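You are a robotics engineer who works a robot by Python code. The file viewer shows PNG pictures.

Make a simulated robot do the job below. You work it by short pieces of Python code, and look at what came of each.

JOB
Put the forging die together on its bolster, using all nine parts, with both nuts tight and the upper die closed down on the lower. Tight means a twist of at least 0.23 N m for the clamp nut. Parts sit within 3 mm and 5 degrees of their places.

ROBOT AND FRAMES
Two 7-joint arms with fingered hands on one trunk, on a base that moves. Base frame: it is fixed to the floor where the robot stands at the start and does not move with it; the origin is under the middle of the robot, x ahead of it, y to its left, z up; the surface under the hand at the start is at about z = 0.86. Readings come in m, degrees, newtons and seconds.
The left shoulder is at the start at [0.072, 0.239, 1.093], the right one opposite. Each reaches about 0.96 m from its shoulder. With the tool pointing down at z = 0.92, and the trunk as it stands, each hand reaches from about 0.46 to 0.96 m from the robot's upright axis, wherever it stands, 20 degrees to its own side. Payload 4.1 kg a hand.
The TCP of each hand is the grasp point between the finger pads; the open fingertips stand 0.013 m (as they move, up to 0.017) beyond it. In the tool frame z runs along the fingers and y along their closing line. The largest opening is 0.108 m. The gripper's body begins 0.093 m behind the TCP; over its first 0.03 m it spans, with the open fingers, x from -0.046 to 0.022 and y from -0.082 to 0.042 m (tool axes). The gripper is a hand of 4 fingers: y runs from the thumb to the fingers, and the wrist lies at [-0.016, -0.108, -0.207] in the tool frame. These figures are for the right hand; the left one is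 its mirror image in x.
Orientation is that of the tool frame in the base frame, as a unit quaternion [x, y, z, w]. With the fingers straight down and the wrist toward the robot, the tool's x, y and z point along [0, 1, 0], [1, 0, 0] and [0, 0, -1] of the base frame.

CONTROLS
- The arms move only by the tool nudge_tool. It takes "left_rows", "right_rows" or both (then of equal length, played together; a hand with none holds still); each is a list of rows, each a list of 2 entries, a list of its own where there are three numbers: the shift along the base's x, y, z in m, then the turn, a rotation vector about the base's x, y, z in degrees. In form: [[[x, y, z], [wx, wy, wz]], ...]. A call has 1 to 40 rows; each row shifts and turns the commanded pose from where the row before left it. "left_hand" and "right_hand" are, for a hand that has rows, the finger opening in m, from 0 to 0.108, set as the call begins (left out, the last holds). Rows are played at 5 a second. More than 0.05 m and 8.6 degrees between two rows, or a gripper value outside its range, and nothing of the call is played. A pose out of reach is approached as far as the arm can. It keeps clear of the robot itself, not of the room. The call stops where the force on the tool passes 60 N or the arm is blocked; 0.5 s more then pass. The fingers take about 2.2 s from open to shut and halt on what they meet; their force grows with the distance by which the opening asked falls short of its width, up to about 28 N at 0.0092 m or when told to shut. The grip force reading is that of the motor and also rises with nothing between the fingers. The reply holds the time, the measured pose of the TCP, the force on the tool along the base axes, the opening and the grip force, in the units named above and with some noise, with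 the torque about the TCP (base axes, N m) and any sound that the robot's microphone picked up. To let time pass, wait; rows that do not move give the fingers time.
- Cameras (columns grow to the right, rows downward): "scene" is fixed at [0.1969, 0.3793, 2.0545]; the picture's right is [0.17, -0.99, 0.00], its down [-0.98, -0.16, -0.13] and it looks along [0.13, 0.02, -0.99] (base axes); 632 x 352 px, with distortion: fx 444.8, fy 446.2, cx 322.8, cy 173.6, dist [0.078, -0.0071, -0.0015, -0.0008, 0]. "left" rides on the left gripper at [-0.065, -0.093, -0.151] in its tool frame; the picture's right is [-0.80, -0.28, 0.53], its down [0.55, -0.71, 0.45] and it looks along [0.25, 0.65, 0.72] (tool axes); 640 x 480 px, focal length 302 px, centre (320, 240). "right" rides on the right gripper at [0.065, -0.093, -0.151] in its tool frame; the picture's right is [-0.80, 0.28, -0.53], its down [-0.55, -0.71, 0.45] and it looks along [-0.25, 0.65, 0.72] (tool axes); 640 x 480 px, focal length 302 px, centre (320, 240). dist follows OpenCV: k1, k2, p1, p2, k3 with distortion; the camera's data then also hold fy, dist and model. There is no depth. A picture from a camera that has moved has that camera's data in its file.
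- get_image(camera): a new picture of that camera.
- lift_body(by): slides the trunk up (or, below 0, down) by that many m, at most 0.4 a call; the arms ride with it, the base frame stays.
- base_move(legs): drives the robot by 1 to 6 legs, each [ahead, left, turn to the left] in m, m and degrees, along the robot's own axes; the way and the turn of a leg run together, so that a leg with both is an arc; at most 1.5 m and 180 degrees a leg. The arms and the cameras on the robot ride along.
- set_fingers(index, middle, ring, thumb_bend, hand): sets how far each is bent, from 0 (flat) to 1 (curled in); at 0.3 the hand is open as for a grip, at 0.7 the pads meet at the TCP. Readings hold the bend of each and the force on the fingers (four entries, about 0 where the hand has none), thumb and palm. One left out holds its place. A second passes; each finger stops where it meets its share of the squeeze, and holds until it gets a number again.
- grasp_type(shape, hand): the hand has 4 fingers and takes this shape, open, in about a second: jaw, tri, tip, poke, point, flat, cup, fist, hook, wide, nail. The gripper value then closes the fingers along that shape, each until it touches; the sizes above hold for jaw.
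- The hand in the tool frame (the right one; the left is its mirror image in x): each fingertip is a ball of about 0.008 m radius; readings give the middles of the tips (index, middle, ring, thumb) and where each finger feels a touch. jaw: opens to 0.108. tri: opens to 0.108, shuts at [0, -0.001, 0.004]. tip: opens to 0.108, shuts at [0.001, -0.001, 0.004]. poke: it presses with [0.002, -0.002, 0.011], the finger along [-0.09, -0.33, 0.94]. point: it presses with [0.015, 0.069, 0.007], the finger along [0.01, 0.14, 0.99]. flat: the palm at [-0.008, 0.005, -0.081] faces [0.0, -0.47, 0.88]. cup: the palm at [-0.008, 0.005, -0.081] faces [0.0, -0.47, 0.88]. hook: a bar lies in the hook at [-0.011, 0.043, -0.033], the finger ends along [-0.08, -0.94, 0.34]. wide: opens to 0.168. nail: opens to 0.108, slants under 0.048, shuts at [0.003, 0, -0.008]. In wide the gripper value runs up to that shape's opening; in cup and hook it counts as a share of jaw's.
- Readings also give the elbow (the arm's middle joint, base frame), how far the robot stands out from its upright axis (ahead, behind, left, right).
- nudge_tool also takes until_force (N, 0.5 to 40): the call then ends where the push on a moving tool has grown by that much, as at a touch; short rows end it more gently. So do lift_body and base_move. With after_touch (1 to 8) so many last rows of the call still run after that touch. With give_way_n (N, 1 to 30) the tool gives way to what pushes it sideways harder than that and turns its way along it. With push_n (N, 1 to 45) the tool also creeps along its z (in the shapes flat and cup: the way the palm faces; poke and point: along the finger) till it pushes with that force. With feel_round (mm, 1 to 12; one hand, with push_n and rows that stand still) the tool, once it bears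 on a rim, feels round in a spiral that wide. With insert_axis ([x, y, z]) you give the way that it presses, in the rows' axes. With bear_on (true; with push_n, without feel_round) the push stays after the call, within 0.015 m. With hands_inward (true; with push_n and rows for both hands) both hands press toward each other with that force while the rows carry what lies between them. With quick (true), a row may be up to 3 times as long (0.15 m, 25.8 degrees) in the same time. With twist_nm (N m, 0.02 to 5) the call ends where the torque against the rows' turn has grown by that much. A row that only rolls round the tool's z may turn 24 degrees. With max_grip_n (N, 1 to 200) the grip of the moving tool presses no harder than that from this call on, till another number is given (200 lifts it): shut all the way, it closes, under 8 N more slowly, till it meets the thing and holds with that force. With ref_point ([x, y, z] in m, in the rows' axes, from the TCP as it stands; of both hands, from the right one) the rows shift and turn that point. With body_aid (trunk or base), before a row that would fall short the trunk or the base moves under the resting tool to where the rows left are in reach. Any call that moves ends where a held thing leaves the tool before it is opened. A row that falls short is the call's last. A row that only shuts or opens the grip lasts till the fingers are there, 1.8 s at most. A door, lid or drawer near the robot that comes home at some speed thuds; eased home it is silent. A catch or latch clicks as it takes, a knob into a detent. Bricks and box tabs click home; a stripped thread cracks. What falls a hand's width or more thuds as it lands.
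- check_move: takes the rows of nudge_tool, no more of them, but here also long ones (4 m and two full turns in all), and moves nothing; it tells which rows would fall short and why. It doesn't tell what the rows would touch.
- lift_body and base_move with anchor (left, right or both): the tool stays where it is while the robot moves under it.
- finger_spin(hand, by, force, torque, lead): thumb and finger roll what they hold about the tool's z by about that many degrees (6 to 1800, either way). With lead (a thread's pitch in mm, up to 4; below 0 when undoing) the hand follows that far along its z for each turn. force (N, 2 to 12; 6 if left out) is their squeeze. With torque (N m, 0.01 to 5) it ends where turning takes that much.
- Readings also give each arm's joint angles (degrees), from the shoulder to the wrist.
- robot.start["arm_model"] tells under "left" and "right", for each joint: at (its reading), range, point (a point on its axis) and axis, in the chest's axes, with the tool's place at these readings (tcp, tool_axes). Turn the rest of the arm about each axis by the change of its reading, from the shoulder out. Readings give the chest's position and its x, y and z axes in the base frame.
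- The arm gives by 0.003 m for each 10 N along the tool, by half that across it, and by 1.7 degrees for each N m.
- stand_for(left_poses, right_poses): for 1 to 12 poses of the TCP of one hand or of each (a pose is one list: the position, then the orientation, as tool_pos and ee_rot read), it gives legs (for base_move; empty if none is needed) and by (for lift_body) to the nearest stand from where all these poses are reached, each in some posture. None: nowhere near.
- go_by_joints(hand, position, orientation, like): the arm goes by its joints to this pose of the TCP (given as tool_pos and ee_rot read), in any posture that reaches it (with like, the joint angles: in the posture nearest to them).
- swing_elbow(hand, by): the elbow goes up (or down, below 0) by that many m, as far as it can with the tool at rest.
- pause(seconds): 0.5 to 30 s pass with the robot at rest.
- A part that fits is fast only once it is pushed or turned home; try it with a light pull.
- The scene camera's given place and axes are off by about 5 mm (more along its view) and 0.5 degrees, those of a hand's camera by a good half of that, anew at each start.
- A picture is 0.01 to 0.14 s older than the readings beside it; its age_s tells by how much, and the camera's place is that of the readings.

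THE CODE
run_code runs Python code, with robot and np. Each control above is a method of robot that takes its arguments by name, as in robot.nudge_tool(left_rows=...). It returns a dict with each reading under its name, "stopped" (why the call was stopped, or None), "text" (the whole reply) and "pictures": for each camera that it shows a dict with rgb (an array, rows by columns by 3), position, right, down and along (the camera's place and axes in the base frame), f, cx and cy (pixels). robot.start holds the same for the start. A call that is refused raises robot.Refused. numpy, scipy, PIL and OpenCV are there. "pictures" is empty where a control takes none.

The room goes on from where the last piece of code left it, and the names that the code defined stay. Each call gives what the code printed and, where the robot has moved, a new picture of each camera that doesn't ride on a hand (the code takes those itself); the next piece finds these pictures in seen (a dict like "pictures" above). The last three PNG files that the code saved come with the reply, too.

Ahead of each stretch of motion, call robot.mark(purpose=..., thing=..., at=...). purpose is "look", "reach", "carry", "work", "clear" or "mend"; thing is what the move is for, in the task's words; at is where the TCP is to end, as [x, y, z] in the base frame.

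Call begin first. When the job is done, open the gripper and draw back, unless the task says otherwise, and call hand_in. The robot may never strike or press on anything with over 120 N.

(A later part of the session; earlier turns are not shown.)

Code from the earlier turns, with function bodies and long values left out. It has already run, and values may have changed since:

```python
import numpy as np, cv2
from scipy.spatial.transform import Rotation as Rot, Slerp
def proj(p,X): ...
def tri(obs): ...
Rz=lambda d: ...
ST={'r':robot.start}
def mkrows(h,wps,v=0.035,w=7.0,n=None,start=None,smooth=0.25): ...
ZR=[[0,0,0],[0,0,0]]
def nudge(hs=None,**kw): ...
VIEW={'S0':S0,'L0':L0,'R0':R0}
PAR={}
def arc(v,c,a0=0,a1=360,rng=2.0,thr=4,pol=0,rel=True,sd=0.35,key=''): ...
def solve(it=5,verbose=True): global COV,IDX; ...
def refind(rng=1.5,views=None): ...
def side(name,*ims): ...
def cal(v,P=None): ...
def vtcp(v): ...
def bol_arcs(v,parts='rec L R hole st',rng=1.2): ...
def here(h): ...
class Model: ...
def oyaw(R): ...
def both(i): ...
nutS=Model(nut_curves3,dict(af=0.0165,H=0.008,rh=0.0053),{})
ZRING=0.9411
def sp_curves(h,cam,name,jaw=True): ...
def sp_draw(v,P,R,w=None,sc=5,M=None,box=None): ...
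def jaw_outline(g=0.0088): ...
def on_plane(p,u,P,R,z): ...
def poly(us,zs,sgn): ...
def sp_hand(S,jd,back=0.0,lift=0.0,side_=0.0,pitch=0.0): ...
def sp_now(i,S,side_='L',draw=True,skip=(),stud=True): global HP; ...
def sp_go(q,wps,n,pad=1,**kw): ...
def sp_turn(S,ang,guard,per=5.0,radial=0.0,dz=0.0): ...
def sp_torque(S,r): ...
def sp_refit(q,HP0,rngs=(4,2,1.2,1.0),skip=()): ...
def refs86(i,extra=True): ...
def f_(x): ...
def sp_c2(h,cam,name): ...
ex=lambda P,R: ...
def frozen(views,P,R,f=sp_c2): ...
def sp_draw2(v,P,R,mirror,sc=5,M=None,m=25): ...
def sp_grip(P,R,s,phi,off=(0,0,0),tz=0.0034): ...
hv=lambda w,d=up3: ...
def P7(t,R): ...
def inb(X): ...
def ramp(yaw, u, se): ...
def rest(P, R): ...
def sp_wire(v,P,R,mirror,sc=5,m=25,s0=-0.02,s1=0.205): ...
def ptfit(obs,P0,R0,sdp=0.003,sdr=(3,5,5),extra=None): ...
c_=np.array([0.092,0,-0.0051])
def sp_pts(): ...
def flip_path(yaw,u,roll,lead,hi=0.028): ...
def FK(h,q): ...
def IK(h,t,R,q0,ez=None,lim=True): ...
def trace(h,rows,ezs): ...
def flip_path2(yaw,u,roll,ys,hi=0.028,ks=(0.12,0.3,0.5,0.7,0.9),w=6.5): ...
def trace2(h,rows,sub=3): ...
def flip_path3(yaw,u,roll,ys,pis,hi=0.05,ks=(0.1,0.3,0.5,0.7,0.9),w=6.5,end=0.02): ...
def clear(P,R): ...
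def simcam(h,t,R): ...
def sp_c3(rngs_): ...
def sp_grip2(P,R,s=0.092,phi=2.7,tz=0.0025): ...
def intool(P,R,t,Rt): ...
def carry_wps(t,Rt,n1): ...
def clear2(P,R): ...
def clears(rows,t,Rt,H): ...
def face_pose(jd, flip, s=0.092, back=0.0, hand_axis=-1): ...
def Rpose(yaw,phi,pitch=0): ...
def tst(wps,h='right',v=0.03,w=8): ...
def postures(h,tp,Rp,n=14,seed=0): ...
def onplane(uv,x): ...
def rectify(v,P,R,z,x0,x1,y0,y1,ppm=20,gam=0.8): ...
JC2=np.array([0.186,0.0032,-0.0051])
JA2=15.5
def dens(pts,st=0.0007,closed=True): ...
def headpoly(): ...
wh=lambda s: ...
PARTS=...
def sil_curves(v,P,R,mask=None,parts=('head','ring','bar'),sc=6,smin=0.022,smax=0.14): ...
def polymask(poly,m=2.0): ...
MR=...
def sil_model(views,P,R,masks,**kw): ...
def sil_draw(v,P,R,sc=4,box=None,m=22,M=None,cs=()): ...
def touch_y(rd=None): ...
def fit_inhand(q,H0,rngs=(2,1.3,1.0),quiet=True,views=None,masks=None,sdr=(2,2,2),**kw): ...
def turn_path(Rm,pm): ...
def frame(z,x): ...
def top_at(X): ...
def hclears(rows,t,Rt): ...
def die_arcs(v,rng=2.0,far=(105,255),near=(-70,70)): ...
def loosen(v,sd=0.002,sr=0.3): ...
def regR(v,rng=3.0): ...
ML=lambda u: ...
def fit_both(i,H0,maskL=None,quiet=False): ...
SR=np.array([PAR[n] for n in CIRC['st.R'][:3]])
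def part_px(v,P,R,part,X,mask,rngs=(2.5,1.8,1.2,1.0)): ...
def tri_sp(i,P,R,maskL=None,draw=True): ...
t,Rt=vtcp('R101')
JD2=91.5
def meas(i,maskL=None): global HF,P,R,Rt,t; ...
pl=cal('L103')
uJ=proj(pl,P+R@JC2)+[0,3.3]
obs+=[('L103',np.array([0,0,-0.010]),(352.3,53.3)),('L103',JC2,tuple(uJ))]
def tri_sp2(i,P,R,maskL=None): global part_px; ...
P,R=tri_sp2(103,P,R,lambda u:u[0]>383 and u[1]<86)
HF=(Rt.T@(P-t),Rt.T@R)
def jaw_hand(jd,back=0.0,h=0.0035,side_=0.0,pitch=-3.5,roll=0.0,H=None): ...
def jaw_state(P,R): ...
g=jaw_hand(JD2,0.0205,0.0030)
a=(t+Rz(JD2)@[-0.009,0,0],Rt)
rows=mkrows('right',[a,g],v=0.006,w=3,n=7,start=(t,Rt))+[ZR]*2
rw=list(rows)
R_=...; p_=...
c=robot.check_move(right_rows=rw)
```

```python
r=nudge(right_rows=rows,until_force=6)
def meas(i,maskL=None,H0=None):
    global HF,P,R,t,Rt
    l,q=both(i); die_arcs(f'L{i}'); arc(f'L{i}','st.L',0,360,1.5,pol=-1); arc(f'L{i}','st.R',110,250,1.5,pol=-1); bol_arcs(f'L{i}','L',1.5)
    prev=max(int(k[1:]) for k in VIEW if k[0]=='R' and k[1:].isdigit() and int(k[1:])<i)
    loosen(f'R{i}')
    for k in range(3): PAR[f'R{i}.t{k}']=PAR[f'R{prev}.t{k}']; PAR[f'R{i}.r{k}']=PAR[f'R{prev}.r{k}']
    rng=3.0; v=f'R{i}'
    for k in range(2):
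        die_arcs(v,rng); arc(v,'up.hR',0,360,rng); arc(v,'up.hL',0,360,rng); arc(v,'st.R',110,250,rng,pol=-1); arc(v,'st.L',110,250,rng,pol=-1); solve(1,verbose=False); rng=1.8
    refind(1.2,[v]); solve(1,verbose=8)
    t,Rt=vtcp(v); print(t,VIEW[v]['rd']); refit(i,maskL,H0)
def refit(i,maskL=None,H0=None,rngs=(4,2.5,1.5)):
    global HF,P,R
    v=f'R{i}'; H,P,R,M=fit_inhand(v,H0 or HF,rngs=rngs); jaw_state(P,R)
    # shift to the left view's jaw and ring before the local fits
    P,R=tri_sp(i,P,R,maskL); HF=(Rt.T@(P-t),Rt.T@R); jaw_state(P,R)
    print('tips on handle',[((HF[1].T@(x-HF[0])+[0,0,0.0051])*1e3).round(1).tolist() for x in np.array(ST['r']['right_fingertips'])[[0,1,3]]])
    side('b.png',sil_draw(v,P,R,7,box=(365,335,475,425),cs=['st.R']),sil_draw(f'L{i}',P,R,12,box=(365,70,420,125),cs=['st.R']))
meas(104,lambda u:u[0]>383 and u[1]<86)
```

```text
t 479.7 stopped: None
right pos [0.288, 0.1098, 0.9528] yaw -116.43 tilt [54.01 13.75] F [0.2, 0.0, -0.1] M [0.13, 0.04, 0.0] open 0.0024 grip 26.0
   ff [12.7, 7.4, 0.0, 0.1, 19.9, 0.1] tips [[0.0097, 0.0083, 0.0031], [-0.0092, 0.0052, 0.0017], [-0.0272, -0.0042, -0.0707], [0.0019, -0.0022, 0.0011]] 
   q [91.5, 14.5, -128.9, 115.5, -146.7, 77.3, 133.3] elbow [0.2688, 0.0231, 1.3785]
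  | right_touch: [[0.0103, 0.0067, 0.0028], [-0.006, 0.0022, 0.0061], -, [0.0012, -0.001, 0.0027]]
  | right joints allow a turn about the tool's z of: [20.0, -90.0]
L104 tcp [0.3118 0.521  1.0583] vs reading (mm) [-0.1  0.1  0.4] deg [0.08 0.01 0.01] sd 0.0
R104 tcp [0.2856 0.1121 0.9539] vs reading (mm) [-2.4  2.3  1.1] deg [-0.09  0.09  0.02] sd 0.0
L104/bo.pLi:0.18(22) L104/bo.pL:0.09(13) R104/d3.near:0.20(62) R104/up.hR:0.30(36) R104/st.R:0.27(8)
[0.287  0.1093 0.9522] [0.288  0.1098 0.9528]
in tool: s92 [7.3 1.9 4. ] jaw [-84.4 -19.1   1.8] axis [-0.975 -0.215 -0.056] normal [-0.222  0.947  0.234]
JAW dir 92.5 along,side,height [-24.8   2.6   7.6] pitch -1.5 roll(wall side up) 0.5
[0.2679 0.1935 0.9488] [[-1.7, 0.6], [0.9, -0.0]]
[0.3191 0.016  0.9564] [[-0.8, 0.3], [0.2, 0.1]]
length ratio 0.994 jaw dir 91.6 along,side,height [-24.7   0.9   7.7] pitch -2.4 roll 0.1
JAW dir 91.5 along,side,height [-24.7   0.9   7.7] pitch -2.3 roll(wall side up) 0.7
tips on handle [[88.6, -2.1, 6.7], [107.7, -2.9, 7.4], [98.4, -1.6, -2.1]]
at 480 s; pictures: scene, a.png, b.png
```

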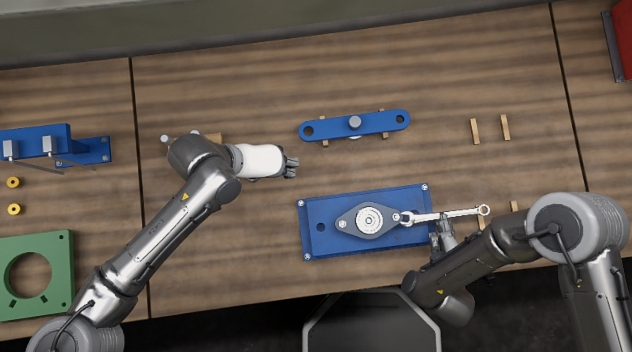

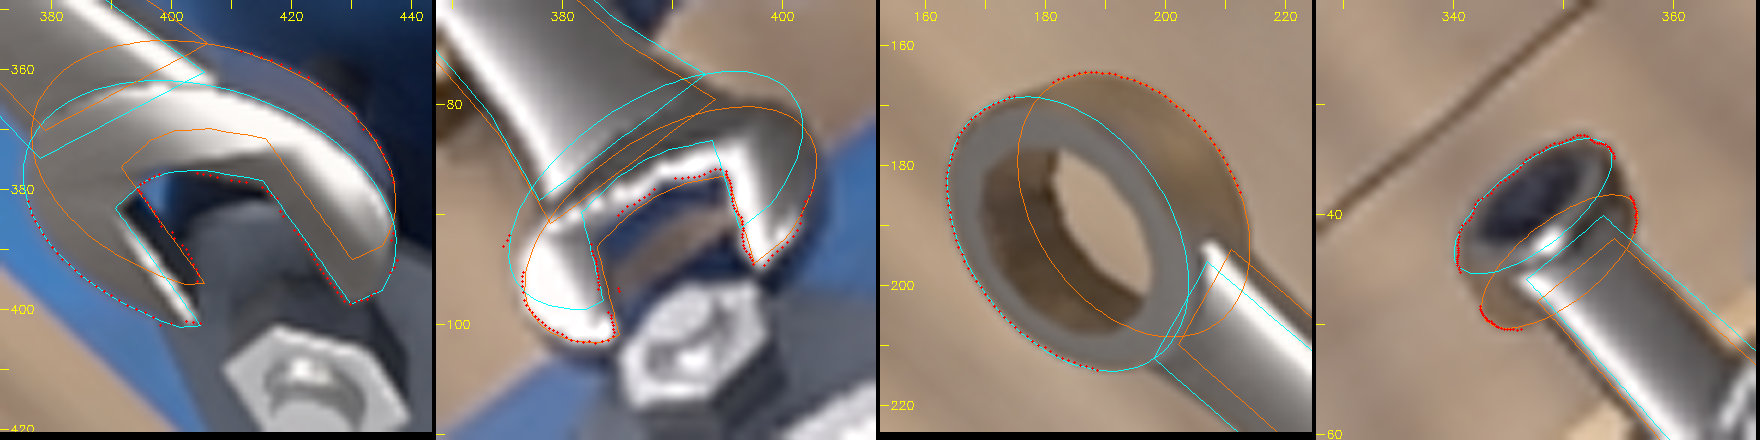

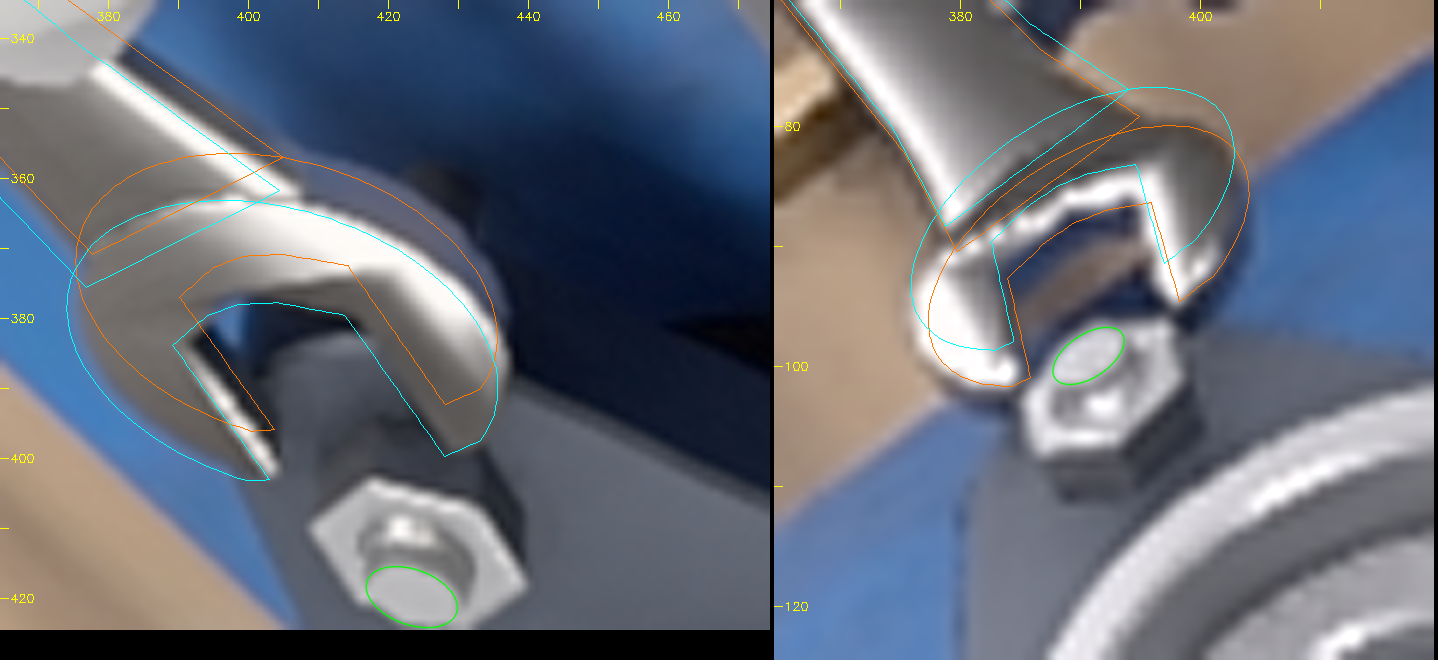

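```python
def tri_sp(i,P,R,maskL=None,draw=True):
    q,l=f'R{i}',f'L{i}'; RC=np.array([0,0,-0.005]); o={}; ims={}
    for part,X in (('head',JC2),('ring',RC)):
        u,Pq,Rq,Mq=part_px(q,P,R,part,X,MR); Xw=Pq+Rq@X; d=Xw-cal(q)['position']; d/=np.linalg.norm(d); best=[]
        for lam in np.arange(-0.003,0.0091,0.0015):
            ul,Pl,Rl,Ml=part_px(l,Pq+d*lam,R,part,X,maskL if part=='head' else None,rngs=(1.3,1.0,1.0,1.0)); Y,res=tri([(cal(q),u),(cal(l),ul)])
            best.append((np.linalg.norm(res[1])-0.004*sum(len(e) for e in Ml.E[l]),lam,ul,Pl,Rl,Ml,Y,res))
        best.sort(key=lambda x:x[0]); b=best[0]; o[part]=b[6]; print(part,[(round(x[0],2),round((x[6]-Xw)@d*1e3,1)) for x in best])
        if draw:
            for v,uu,Pv,Rv,M in ((q,u,Pq,Rq,Mq),(l,b[2],b[3],b[4],b[5])):
                w=36 if v==q else 20; ims[(v,part)]=sil_draw(v,Pv,Rv,6 if v==q else 11,box=(int(uu[0])-w,max(0,int(uu[1])-w),int(uu[0])+w,int(uu[1])+w),M=M)
    d=o['head']-o['ring']; loc=JC2-RC; a=R@loc/np.linalg.norm(loc); b=d/np.linalg.norm(d); Rn=Rot.from_rotvec(np.cross(a,b)).as_matrix()@R
    print('length ratio %.3f'%(np.linalg.norm(d)/np.linalg.norm(loc)))
    if draw: side('a.png',*ims.values())
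    return o['head']-Rn@JC2,Rn
refit(104,lambda u:u[0]>383 and u[1]<86,rngs=(2.5,1.5,1.2))
```

```text
in tool: s92 [7.2 1.9 4.1] jaw [-84.5 -18.9   2.1] axis [-0.976 -0.213 -0.053] normal [-0.22   0.947  0.235]
JAW dir 92.4 along,side,height [-24.7   2.3   7.3] pitch -1.6 roll(wall side up) 0.6
head [(np.float64(-0.32), np.float64(5.5)), (np.float64(-0.3), np.float64(5.4)), (np.float64(-0.28), np.float64(5.3)), (np.float64(-0.25), np.float64(6.3)), (np.float64(-0.21), np.float64(-0.0)), (np.float64(-0.18), np.float64(-1.6)), (np.float64(-0.18), np.float64(-0.6)), (np.float64(-0.15), np.float64(0.3)), (np.float64(-0.1), np.float64(7.4))]
ring [(np.float64(-0.21), np.float64(-1.3)), (np.float64(-0.21), np.float64(-1.2)), (np.float64(-0.2), np.float64(-1.3)), (np.float64(-0.18), np.float64(1.2)), (np.float64(-0.15), np.float64(1.5)), (np.float64(-0.11), np.float64(6.9)), (np.float64(0.05), np.float64(7.2)), (np.float64(0.05), np.float64(7.4)), (np.float64(0.32), np.float64(4.7))]
length ratio 1.008
JAW dir 91.1 along,side,height [-22.   -0.1   4.8] pitch -3.1 roll(wall side up) 1.0
tips on handle [[86.1, -2.8, 5.5], [105.2, -3.8, 5.9], [95.8, -2.4, -3.5]]
at 480 s; pictures: a.png, b.png
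```

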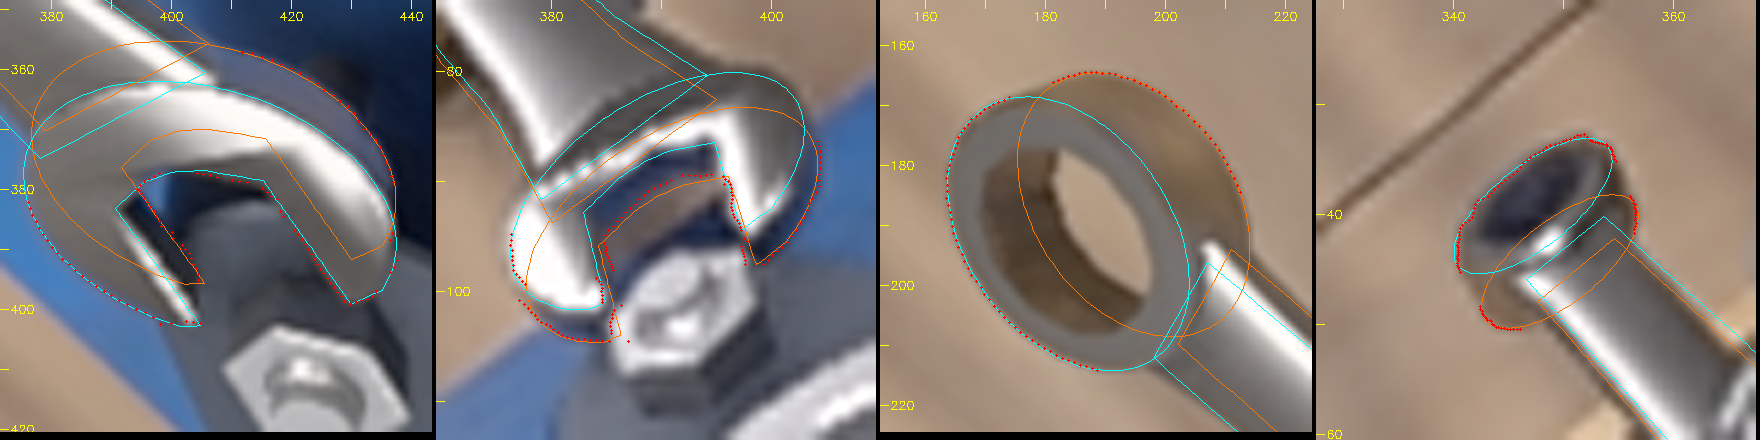

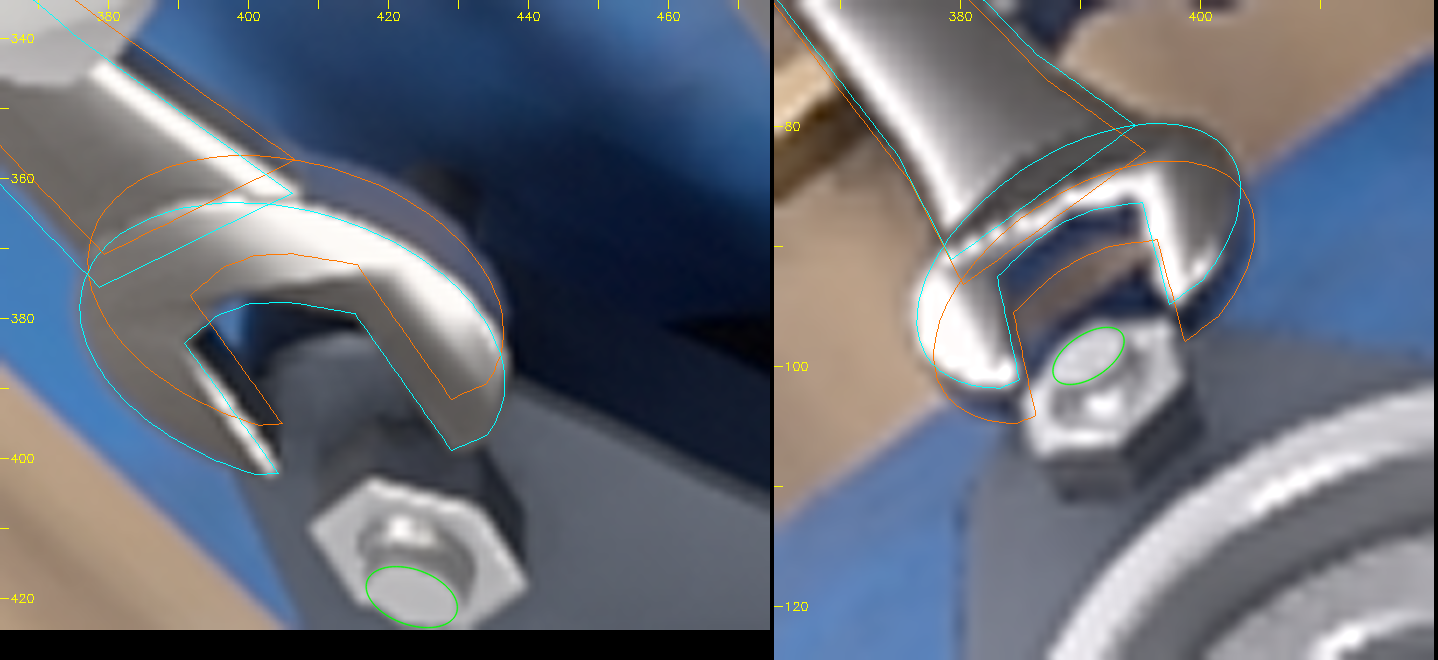

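```python
nutT=Model(nutS.f,{'af':0.0172,'H':0.008,'rh':0.0053},{'af':0.001})
for y0 in (-2,1,4):
    Pn,Rn=nutT.fit(['R104'],SR+[0,0,-0.0042],Rz(y0),sd_p=(0.0007,0.0007,0.0005),sd_r=(0.05,0.05,8),rngs=(2,1.3,1.0),fit_shape=True,skip=('e0',),quiet=True); print(round(oyaw(Rn),1),((Pn-SR)*1e3).round(1))
O=SR*[1,1,0]
im,f=rectify('R104',O,np.eye(3),0.9494,-0.024,0.024,-0.045,0.015,16,gam=0.8)
a=np.radians(np.arange(7)*60+30+oyaw(Rn)); cv2.polylines(im,[f(np.c_[np.cos(a),np.sin(a)]*0.0086/np.cos(np.pi/6)+(Pn-SR)[:2])],False,(0,255,0),1)
zt=(P+R@JC2)[2]+0.0027
im2,f=rectify('R104',O,np.eye(3),zt,-0.024,0.024,-0.045,0.015,16,gam=0.8); X=P+np.c_[PARTS['head'][0],np.full(len(PARTS['head'][0]),-0.0078)]@R.T
cv2.polylines(im2,[f(X-O)],True,(0,255,255),1); side('a.png',im,im2)
```

```text
{'af': np.float64(17.49), 'H': 8.0, 'rh': 5.3}
1.0 [-0.3  0.2 -4.1]
{'af': np.float64(17.51), 'H': 8.0, 'rh': 5.3}
1.0 [-0.3  0.3 -4.1]
{'af': np.float64(17.48), 'H': 8.0, 'rh': 5.3}
0.9 [-0.3  0.2 -4.1]
at 480 s; pictures: a.png
```

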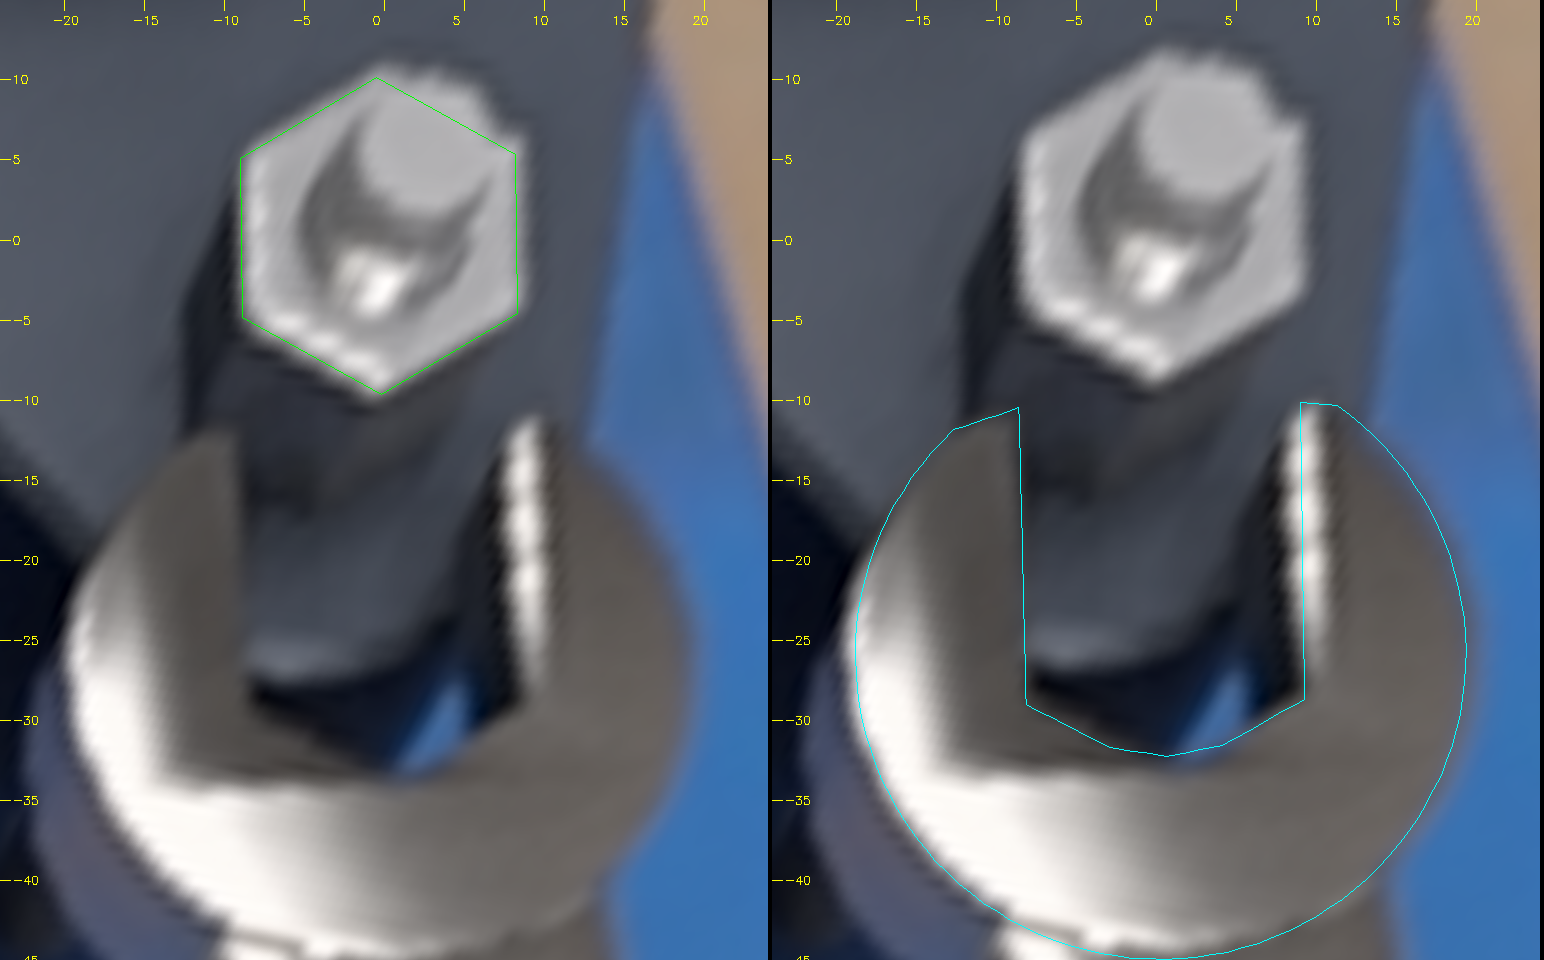

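```python
JD2=91.0
a=jaw_hand(JD2,0.0195,0.0018,0.0001,pitch=-4.0,roll=0.5); g=jaw_hand(JD2,0.003,0.0018,0.0001,pitch=-4.0,roll=0.5)
rows=mkrows('right',[a],n=2,start=(t,Rt))+[[((g[0]-a[0])/9).tolist(),[0,0,0]]]*9+[ZR]
r=nudge(right_rows=rows,until_force=4)
meas(105,lambda u:u[0]>383 and u[1]<90)
```

```text
t 482.6 stopped: None
right pos [0.2884, 0.1288, 0.9508] yaw -116.12 tilt [53.9  13.53] F [-0.4, 0.3, 0.5] M [0.19, 0.01, 0.0] open 0.0021 grip 26.3
   ff [12.6, 9.7, 0.0, 0.0, 22.4, 0.0] tips [[0.0101, 0.0075, 0.0043], [-0.0083, 0.0049, 0.0018], [-0.0272, -0.0042, -0.0707], [0.0019, -0.0029, 0.0014]] 
   q [91.6, 12.9, -127.2, 112.7, -143.7, 76.5, 130.4] elbow [0.2624, 0.0318, 1.3741]
  | right_touch: [[0.0101, 0.0075, 0.0032], [-0.0047, 0.0014, 0.0081], -, [-0.0003, -0.0009, 0.0042]]
  | right joints allow a turn about the tool's z of: [30.0, -90.0]
L105 tcp [0.3119 0.5209 1.0583] vs reading (mm) [-0.1  0.1  0.3] deg [0.08 0.01 0.01] sd 0.0
R105 tcp [0.2866 0.1322 0.9525] vs reading (mm) [-1.8  3.4  1.7] deg [-0.03  0.02 -0.04] sd 0.0
L105/bo.pLi:0.16(22) L105/bo.pL:0.11(13) R105/d3.far:0.14(4) R105/d3.near:0.33(70) R105/up.hR:0.33(37) R105/st.R:0.36(9)
[0.2881 0.1285 0.9506] [0.2884 0.1288 0.9508]
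in tool: s92 [7.2 2.2 4.5] jaw [-83.8 -21.2   1.4] axis [-0.968 -0.241 -0.066] normal [-0.249  0.936  0.25 ]
JAW dir 92.9 along,side,height [-5.8  1.   6.7] pitch -0.8 roll(wall side up) 0.6
head [(np.float64(-0.44), np.float64(3.8)), (np.float64(-0.44), np.float64(3.8)), (np.float64(-0.44), np.float64(3.8)), (np.float64(-0.41), np.float64(-3.9)), (np.float64(-0.26), np.float64(8.4)), (np.float64(-0.09), np.float64(0.4)), (np.float64(-0.08), np.float64(0.7)), (np.float64(-0.02), np.float64(-1.5)), (np.float64(0.09), np.float64(7.4))]
ring [(np.float64(-0.33), np.float64(-3.0)), (np.float64(-0.32), np.float64(-3.0)), (np.float64(-0.22), np.float64(0.1)), (np.float64(-0.22), np.float64(0.1)), (np.float64(-0.08), np.float64(4.3)), (np.float64(0.0), np.float64(3.9)), (np.float64(0.2), np.float64(9.5)), (np.float64(0.41), np.float64(6.4)), (np.float64(0.5), np.float64(9.0))]
length ratio 1.004
JAW dir 91.7 along,side,height [-3.6 -0.4  4.5] pitch -2.2 roll(wall side up) 1.0
tips on handle [[86.1, -1.3, 4.6], [104.7, -3.4, 5.6], [96.5, -1.6, -4.1]]
at 483 s; pictures: scene, a.png, b.png
```

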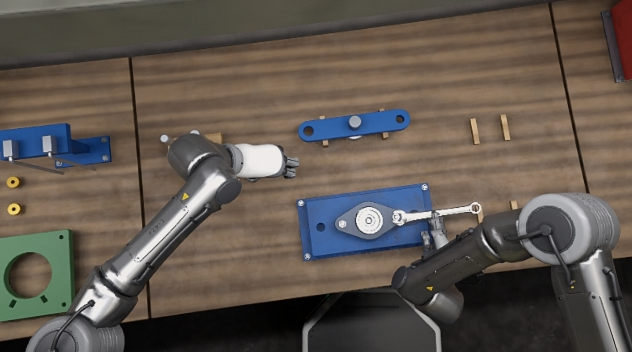

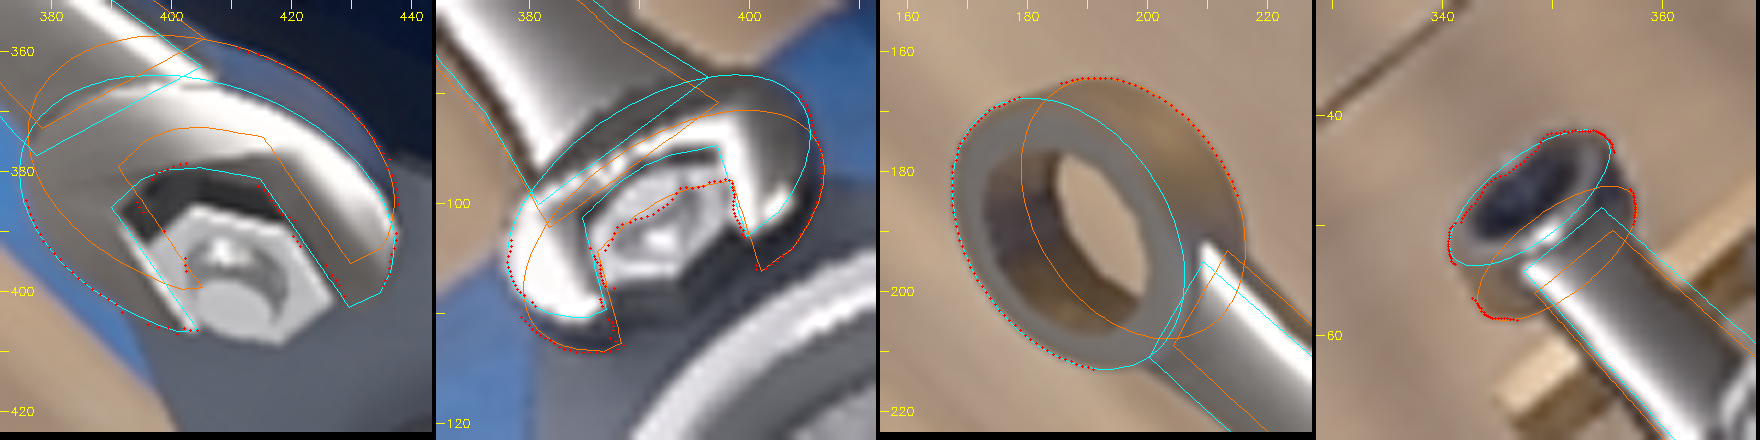

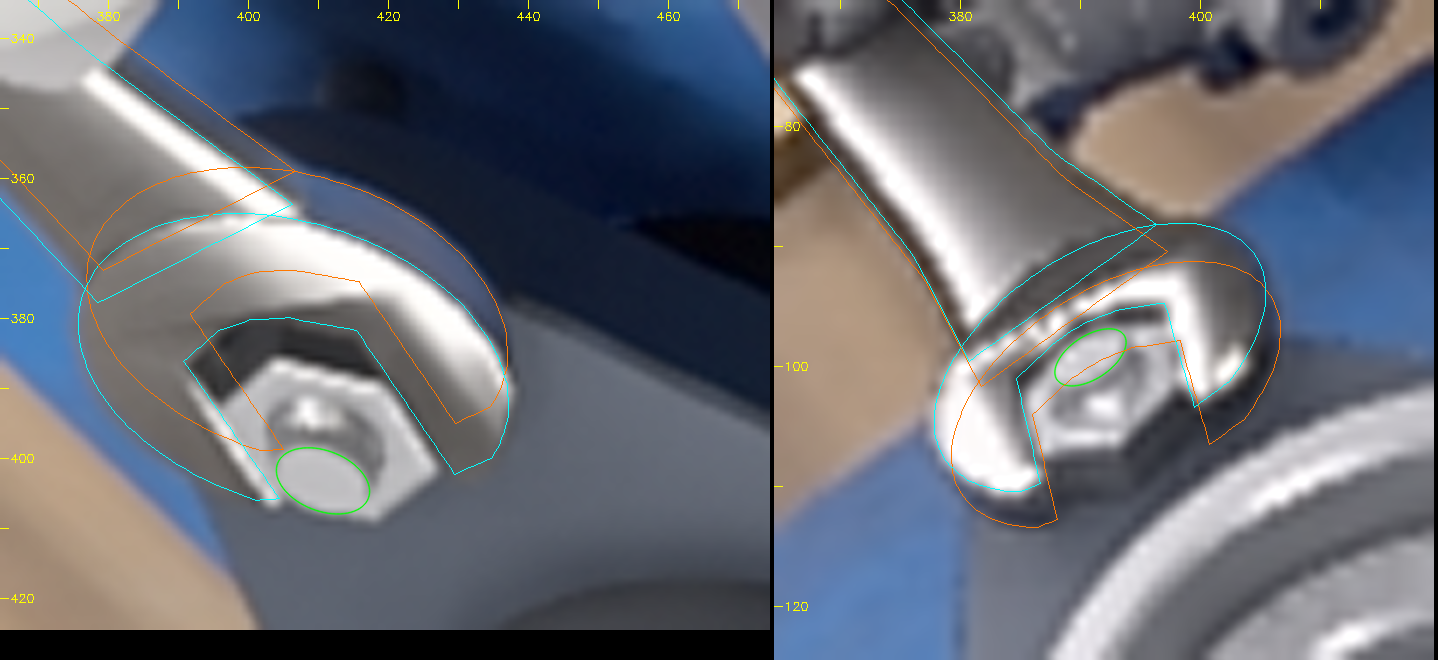

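```python
def turn2(ang,guard=7,per=3.5,pad=4):
    t,R_=here('right'); c=np.array([SR[0]-t[0],SR[1]-t[1],0]); n=int(np.ceil(abs(ang)/per)); pos=[c-Rz(ang*k/n)@c for k in range(n+1)]
    rows=[[(pos[k+1]-pos[k]).tolist(),[0,0,ang/n]] for k in range(n)]+[ZR]*pad
    return nudge(right_rows=rows,until_force=guard)
r=turn2(-14); sp_torque(SR,r); print([l for l in r['text'].split('\n') if 'mean' in l or 'sound' in l])
meas(106,lambda u:u[0]>383 and u[1]<92)
```

```text
t 483.9 stopped: stopped in row 4 (right hand): the force on the tool changed by as much as was asked; the commanded pose now lies on the row's line, as far along as the tool got
right pos [0.2805, 0.1282, 0.9508] yaw -123.34 tilt [55.11  7.26] F [1.7, -0.7, 0.2] M [0.19, -0.01, 0.01] open 0.0022 grip 25.9
   ff [14.8, 5.8, 0.0, 0.0, 20.9, 0.1] tips [[0.01, 0.0089, 0.0027], [-0.0101, 0.0055, 0.0022], [-0.0272, -0.0042, -0.0707], [0.0019, -0.0029, 0.0014]] 
   q [89.2, 13.8, -122.6, 111.0, -139.4, 80.7, 129.9] elbow [0.2634, 0.0228, 1.3592]
  | right_touch: [[0.0117, 0.0056, 0.0033], [-0.0072, 0.0022, 0.0049], -, [0.0002, -0.0021, 0.0024]]
  | right joints allow a turn about the tool's z of: [30.0, -90.0]
  | stopped in row 4 (right hand): the force on the tool changed by as much as was asked; the commanded pose now lies on the row's line, as far along as the tool got
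mean F [ 1.7 -0.7  0.2] radial 0.93 tangential 1.59 lever 0.089 Mz 0.01 => twist 0.151
[]
L106 tcp [0.3116 0.5206 1.0586] vs reading (mm) [-0.   0.1  0.3] deg [ 0.1  -0.01  0.01] sd 0.0
R106 tcp [0.2807 0.1323 0.9521] vs reading (mm) [0.2 4.1 1.3] deg [-0.15  0.07 -0.03] sd 0.0
L106/bo.pLi:0.32(22) L106/bo.pL:0.12(13) R106/d3.far:0.06(6) R106/d3.near:0.30(70) R106/up.hR:0.31(37) R106/st.R:0.29(9)
[0.2807 0.1278 0.9502] [0.2805 0.1282 0.9508]
in tool: s92 [4.2 1.2 7. ] jaw [-86.9 -21.6   3.7] axis [-0.969 -0.236 -0.068] normal [-0.245  0.95   0.192]
JAW dir 86.4 along,side,height [-1.1 -3.6  5.8] pitch -1.6 roll(wall side up) -2.7
head [(np.float64(-0.44), np.float64(-0.3)), (np.float64(-0.36), np.float64(1.4)), (np.float64(-0.36), np.float64(1.4)), (np.float64(-0.34), np.float64(-0.9)), (np.float64(-0.29), np.float64(7.4)), (np.float64(-0.21), np.float64(3.1)), (np.float64(-0.18), np.float64(6.1)), (np.float64(-0.15), np.float64(-3.0)), (np.float64(0.1), np.float64(9.0))]
ring [(np.float64(-0.06), np.float64(0.9)), (np.float64(0.04), np.float64(5.7)), (np.float64(0.13), np.float64(5.9)), (np.float64(0.14), np.float64(3.1)), (np.float64(0.15), np.float64(3.1)), (np.float64(0.22), np.float64(10.4)), (np.float64(0.3), np.float64(-0.2)), (np.float64(0.31), np.float64(9.2)), (np.float64(0.39), np.float64(-3.8))]
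length ratio 1.036
JAW dir 89.9 along,side,height [-2.7 -2.2  7.6] pitch 2.0 roll(wall side up) -3.6
tips on handle [[86.5, -10.6, 0.5], [106.6, -8.7, 3.4], [97.7, -8.6, -8.3]]
at 484 s; pictures: scene, a.png, b.png
```

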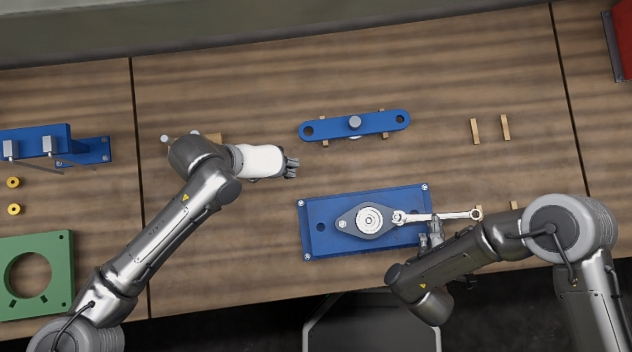

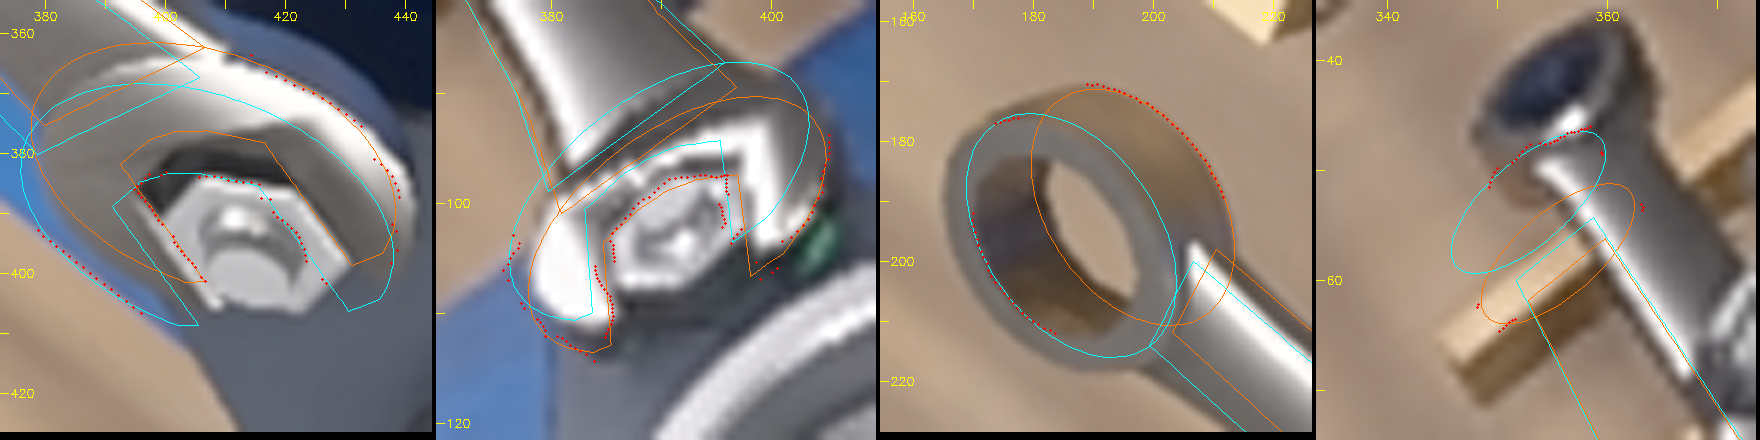

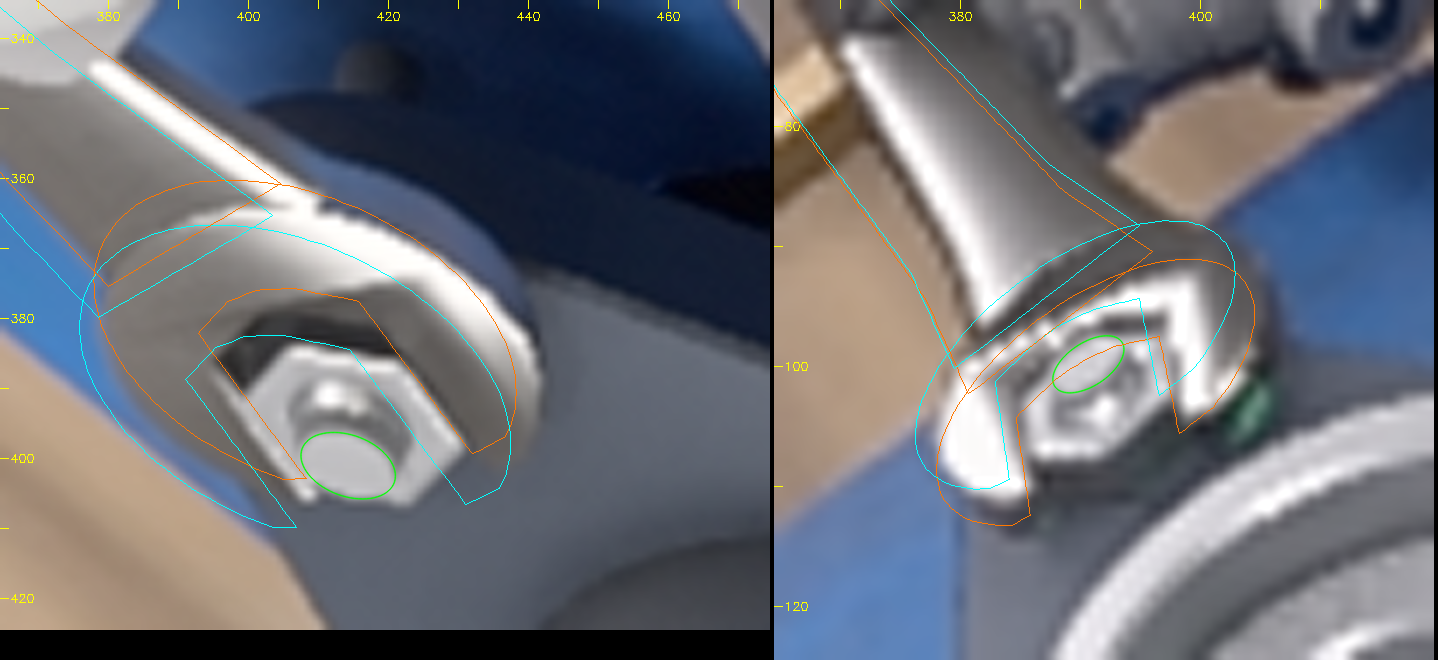

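```python
obs=[('R106',np.array([0,0,-0.010]),(184.5,196)),('R106',np.r_[headpoly()[0],-0.0078],(434,402.5)),('R106',np.r_[headpoly()[6],-0.0078],(409,406.5)),('L106',np.array([0,0,-0.010]),(354.3,42.3))]
Rs=Rz(86+JA2)@Rot.from_euler('y',2.2,degrees=True).as_matrix()@np.diag([1,-1,-1.]); Ps=np.array([SR[0],SR[1]-0.004,ZRING+0.0042])-Rs@JC2
P,R=ptfit(obs,Ps,Rs,sdp=0.005,sdr=(2,3,5)); jaw_state(P,R)
refit(106,lambda u:u[0]>383 and u[1]<92,H0=(Rt.T@(P-t),Rt.T@R),rngs=(2,1.3,1.0))
ims=[]
for v in ('R104','R105','R106'):
    im,f=rectify(v,O,np.eye(3),0.9494,-0.016,0.016,-0.018,0.014,16,gam=0.8)
    a=np.radians(np.arange(7)*60+31); cv2.polylines(im,[f(np.c_[np.cos(a),np.sin(a)]*0.0086/np.cos(np.pi/6))],False,(0,255,0),1); ims.append(im)
side('c.png',*ims)
```

```text
[-0.4  0.2  0.1 -0.1 -0.1  0.   1.4  0.4  0.4  0.1  0.3  0.1  0.3 -0.3]
JAW dir 87.5 along,side,height [-3.9  0.4  6.9] pitch -1.3 roll(wall side up) 0.2
in tool: s92 [6.8 1.6 4.9] jaw [-84.5 -20.5  -1.6] axis [-0.969 -0.225 -0.102] normal [-0.244  0.937  0.249]
JAW dir 88.4 along,side,height [-4.7  1.2  6.7] pitch -0.8 roll(wall side up) 0.5
head [(np.float64(-0.5), np.float64(3.4)), (np.float64(-0.44), np.float64(7.2)), (np.float64(-0.41), np.float64(3.6)), (np.float64(-0.38), np.float64(3.6)), (np.float64(-0.36), np.float64(6.3)), (np.float64(-0.31), np.float64(6.3)), (np.float64(-0.18), np.float64(-4.5)), (np.float64(-0.07), np.float64(-0.5)), (np.float64(-0.04), np.float64(-0.5))]
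ring [(np.float64(-0.21), np.float64(8.1)), (np.float64(-0.2), np.float64(8.0)), (np.float64(-0.2), np.float64(8.1)), (np.float64(-0.16), np.float64(2.5)), (np.float64(-0.11), np.float64(-2.9)), (np.float64(-0.11), np.float64(2.7)), (np.float64(-0.1), np.float64(-2.9)), (np.float64(-0.1), np.float64(2.7)), (np.float64(-0.1), np.float64(2.7))]
length ratio 1.023
JAW dir 89.3 along,side,height [-2.7 -0.2  4.7] pitch 0.1 roll(wall side up) 0.2
tips on handle [[85.9, -7.6, 1.9], [106.1, -6.0, 3.8], [96.6, -5.2, -7.4]]
at 484 s; pictures: a.png, b.png, c.png
```

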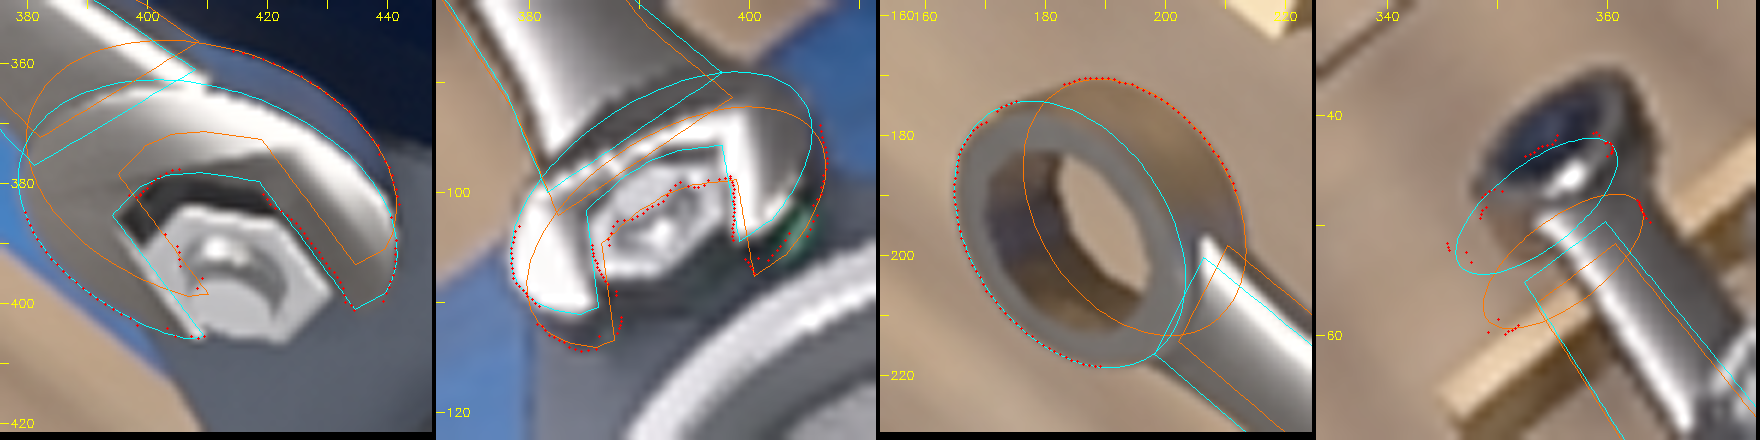

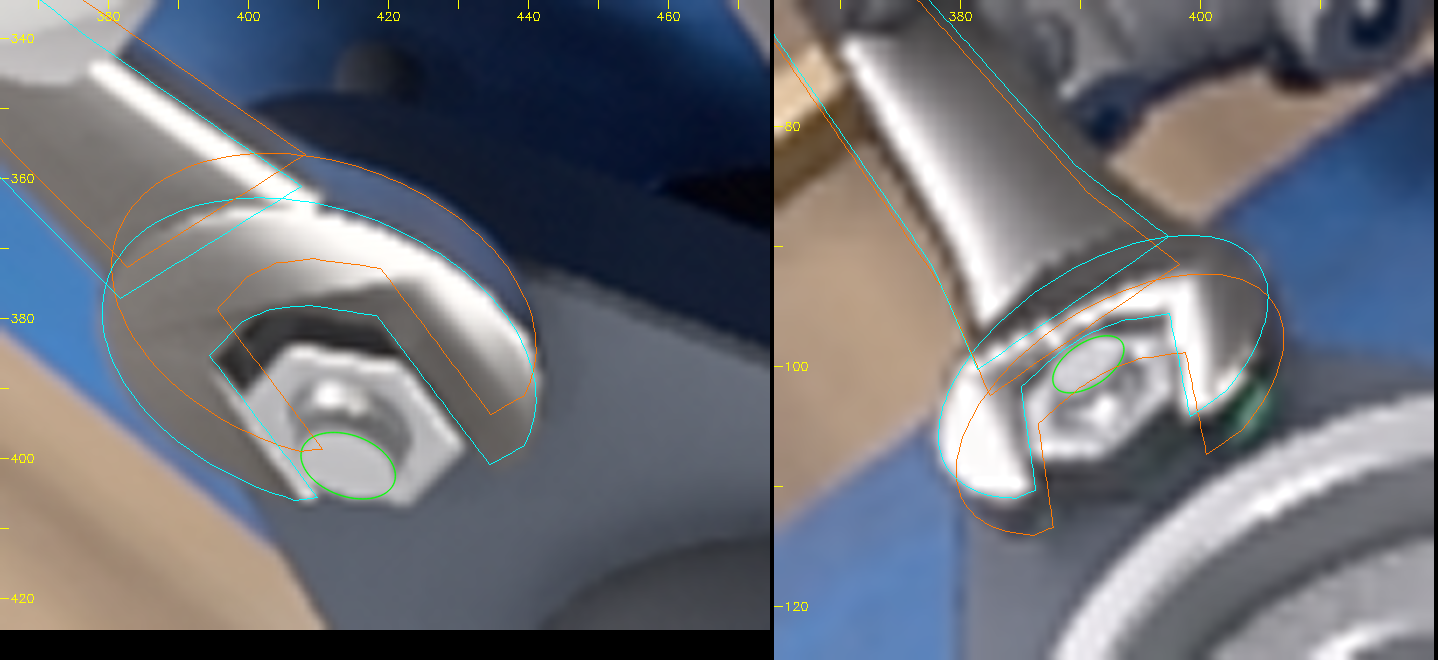

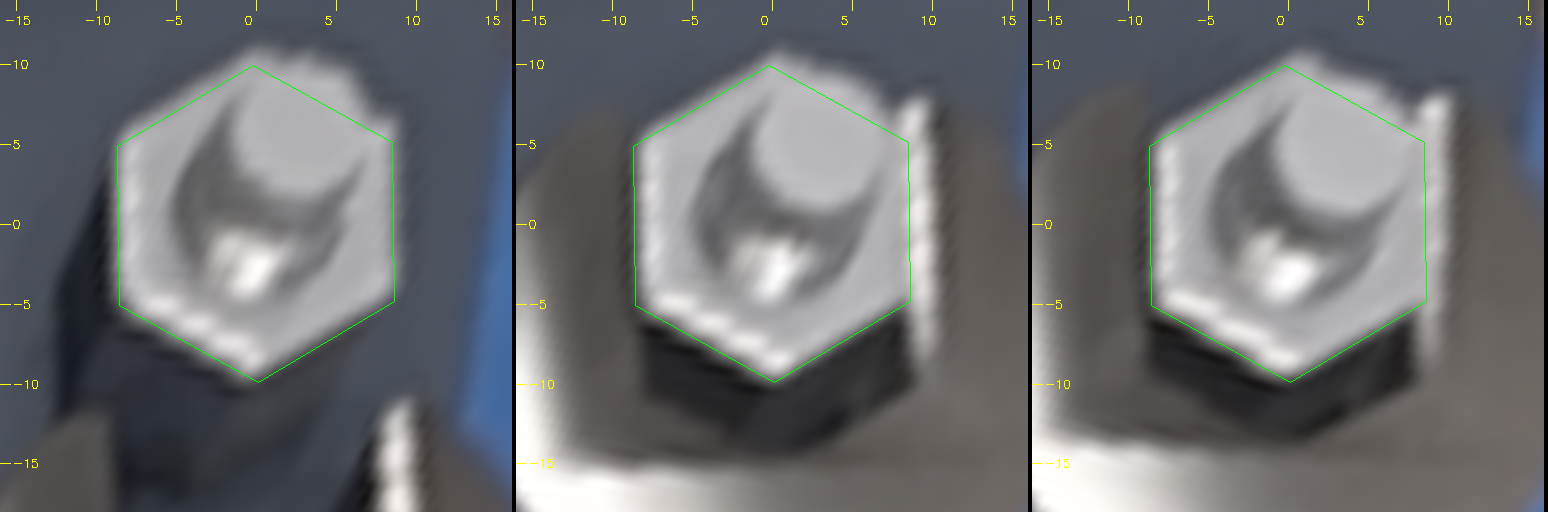

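```python
H,P,R,M=fit_inhand('R106',(Rt.T@(P-t),Rt.T@R),rngs=(3,2,1.2)); HF=H
r=turn2(-2.0,guard=6,per=1.0,pad=5); sp_torque(SR,r); print([l for l in r['text'].split('\n') if 'mean' in l or 'sound' in l])
l,q=both(107); t,Rt=vtcp('R107'); HF,P,R,M=fit_inhand('R107',HF,rngs=(3,2,1.2)); print('axis yaw',oyaw(R))
```

```text
in tool: s92 [7.9 3.7 7.6] jaw [-81.8 -22.   -4.2] axis [-0.951 -0.265 -0.158] normal [-0.294  0.934  0.204]
t 485.8 stopped: None
right pos [0.2794, 0.1264, 0.9512] yaw -124.81 tilt [55.28  5.45] F [3.3, 1.0, -1.4] M [-0.02, 0.01, 0.02] open 0.0029 grip 26.3
   ff [11.2, 8.1, 0.1, 0.1, 16.9, 0.0] tips [[0.0053, 0.0078, 0.0025], [-0.0094, 0.0046, 0.0015], [-0.0272, -0.0042, -0.0707], [0.0019, -0.0029, 0.0014]] 
   q [88.8, 13.6, -122.0, 110.4, -138.1, 81.7, 130.3] elbow [0.2641, 0.0223, 1.356]
  | right_touch: [[0.0049, 0.0058, 0.0021], [-0.0058, 0.0019, 0.0059], -, [0.0006, -0.0015, 0.0016]]
  | right joints allow a turn about the tool's z of: [30.0, -90.0]
mean F [ 2.94  1.98 -0.58] radial -1.62 tangential 3.15 lever 0.091 Mz 0.02 => twist 0.306
['left_mean force: [-0.1, -0.41, 0.03]', 'right_mean force: [2.94, 1.98, -0.58]']
L107 tcp [0.3122 0.521  1.0582] vs reading (mm) [-0.1  0.1  0.4] deg [0.07 0.02 0.  ] sd 0.0
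R107 tcp [0.2778 0.1303 0.9507] vs reading (mm) [-1.6  3.9 -0.5] deg [-0.09  0.09  0.04] sd 0.0
in tool: s92 [7.8 1.7 6.4] jaw [-82.3 -22.4  -5.7] axis [-0.955 -0.248 -0.161] normal [-0.278  0.938  0.205]
axis yaw 105.02465965777537
at 486 s; pictures: scene
```

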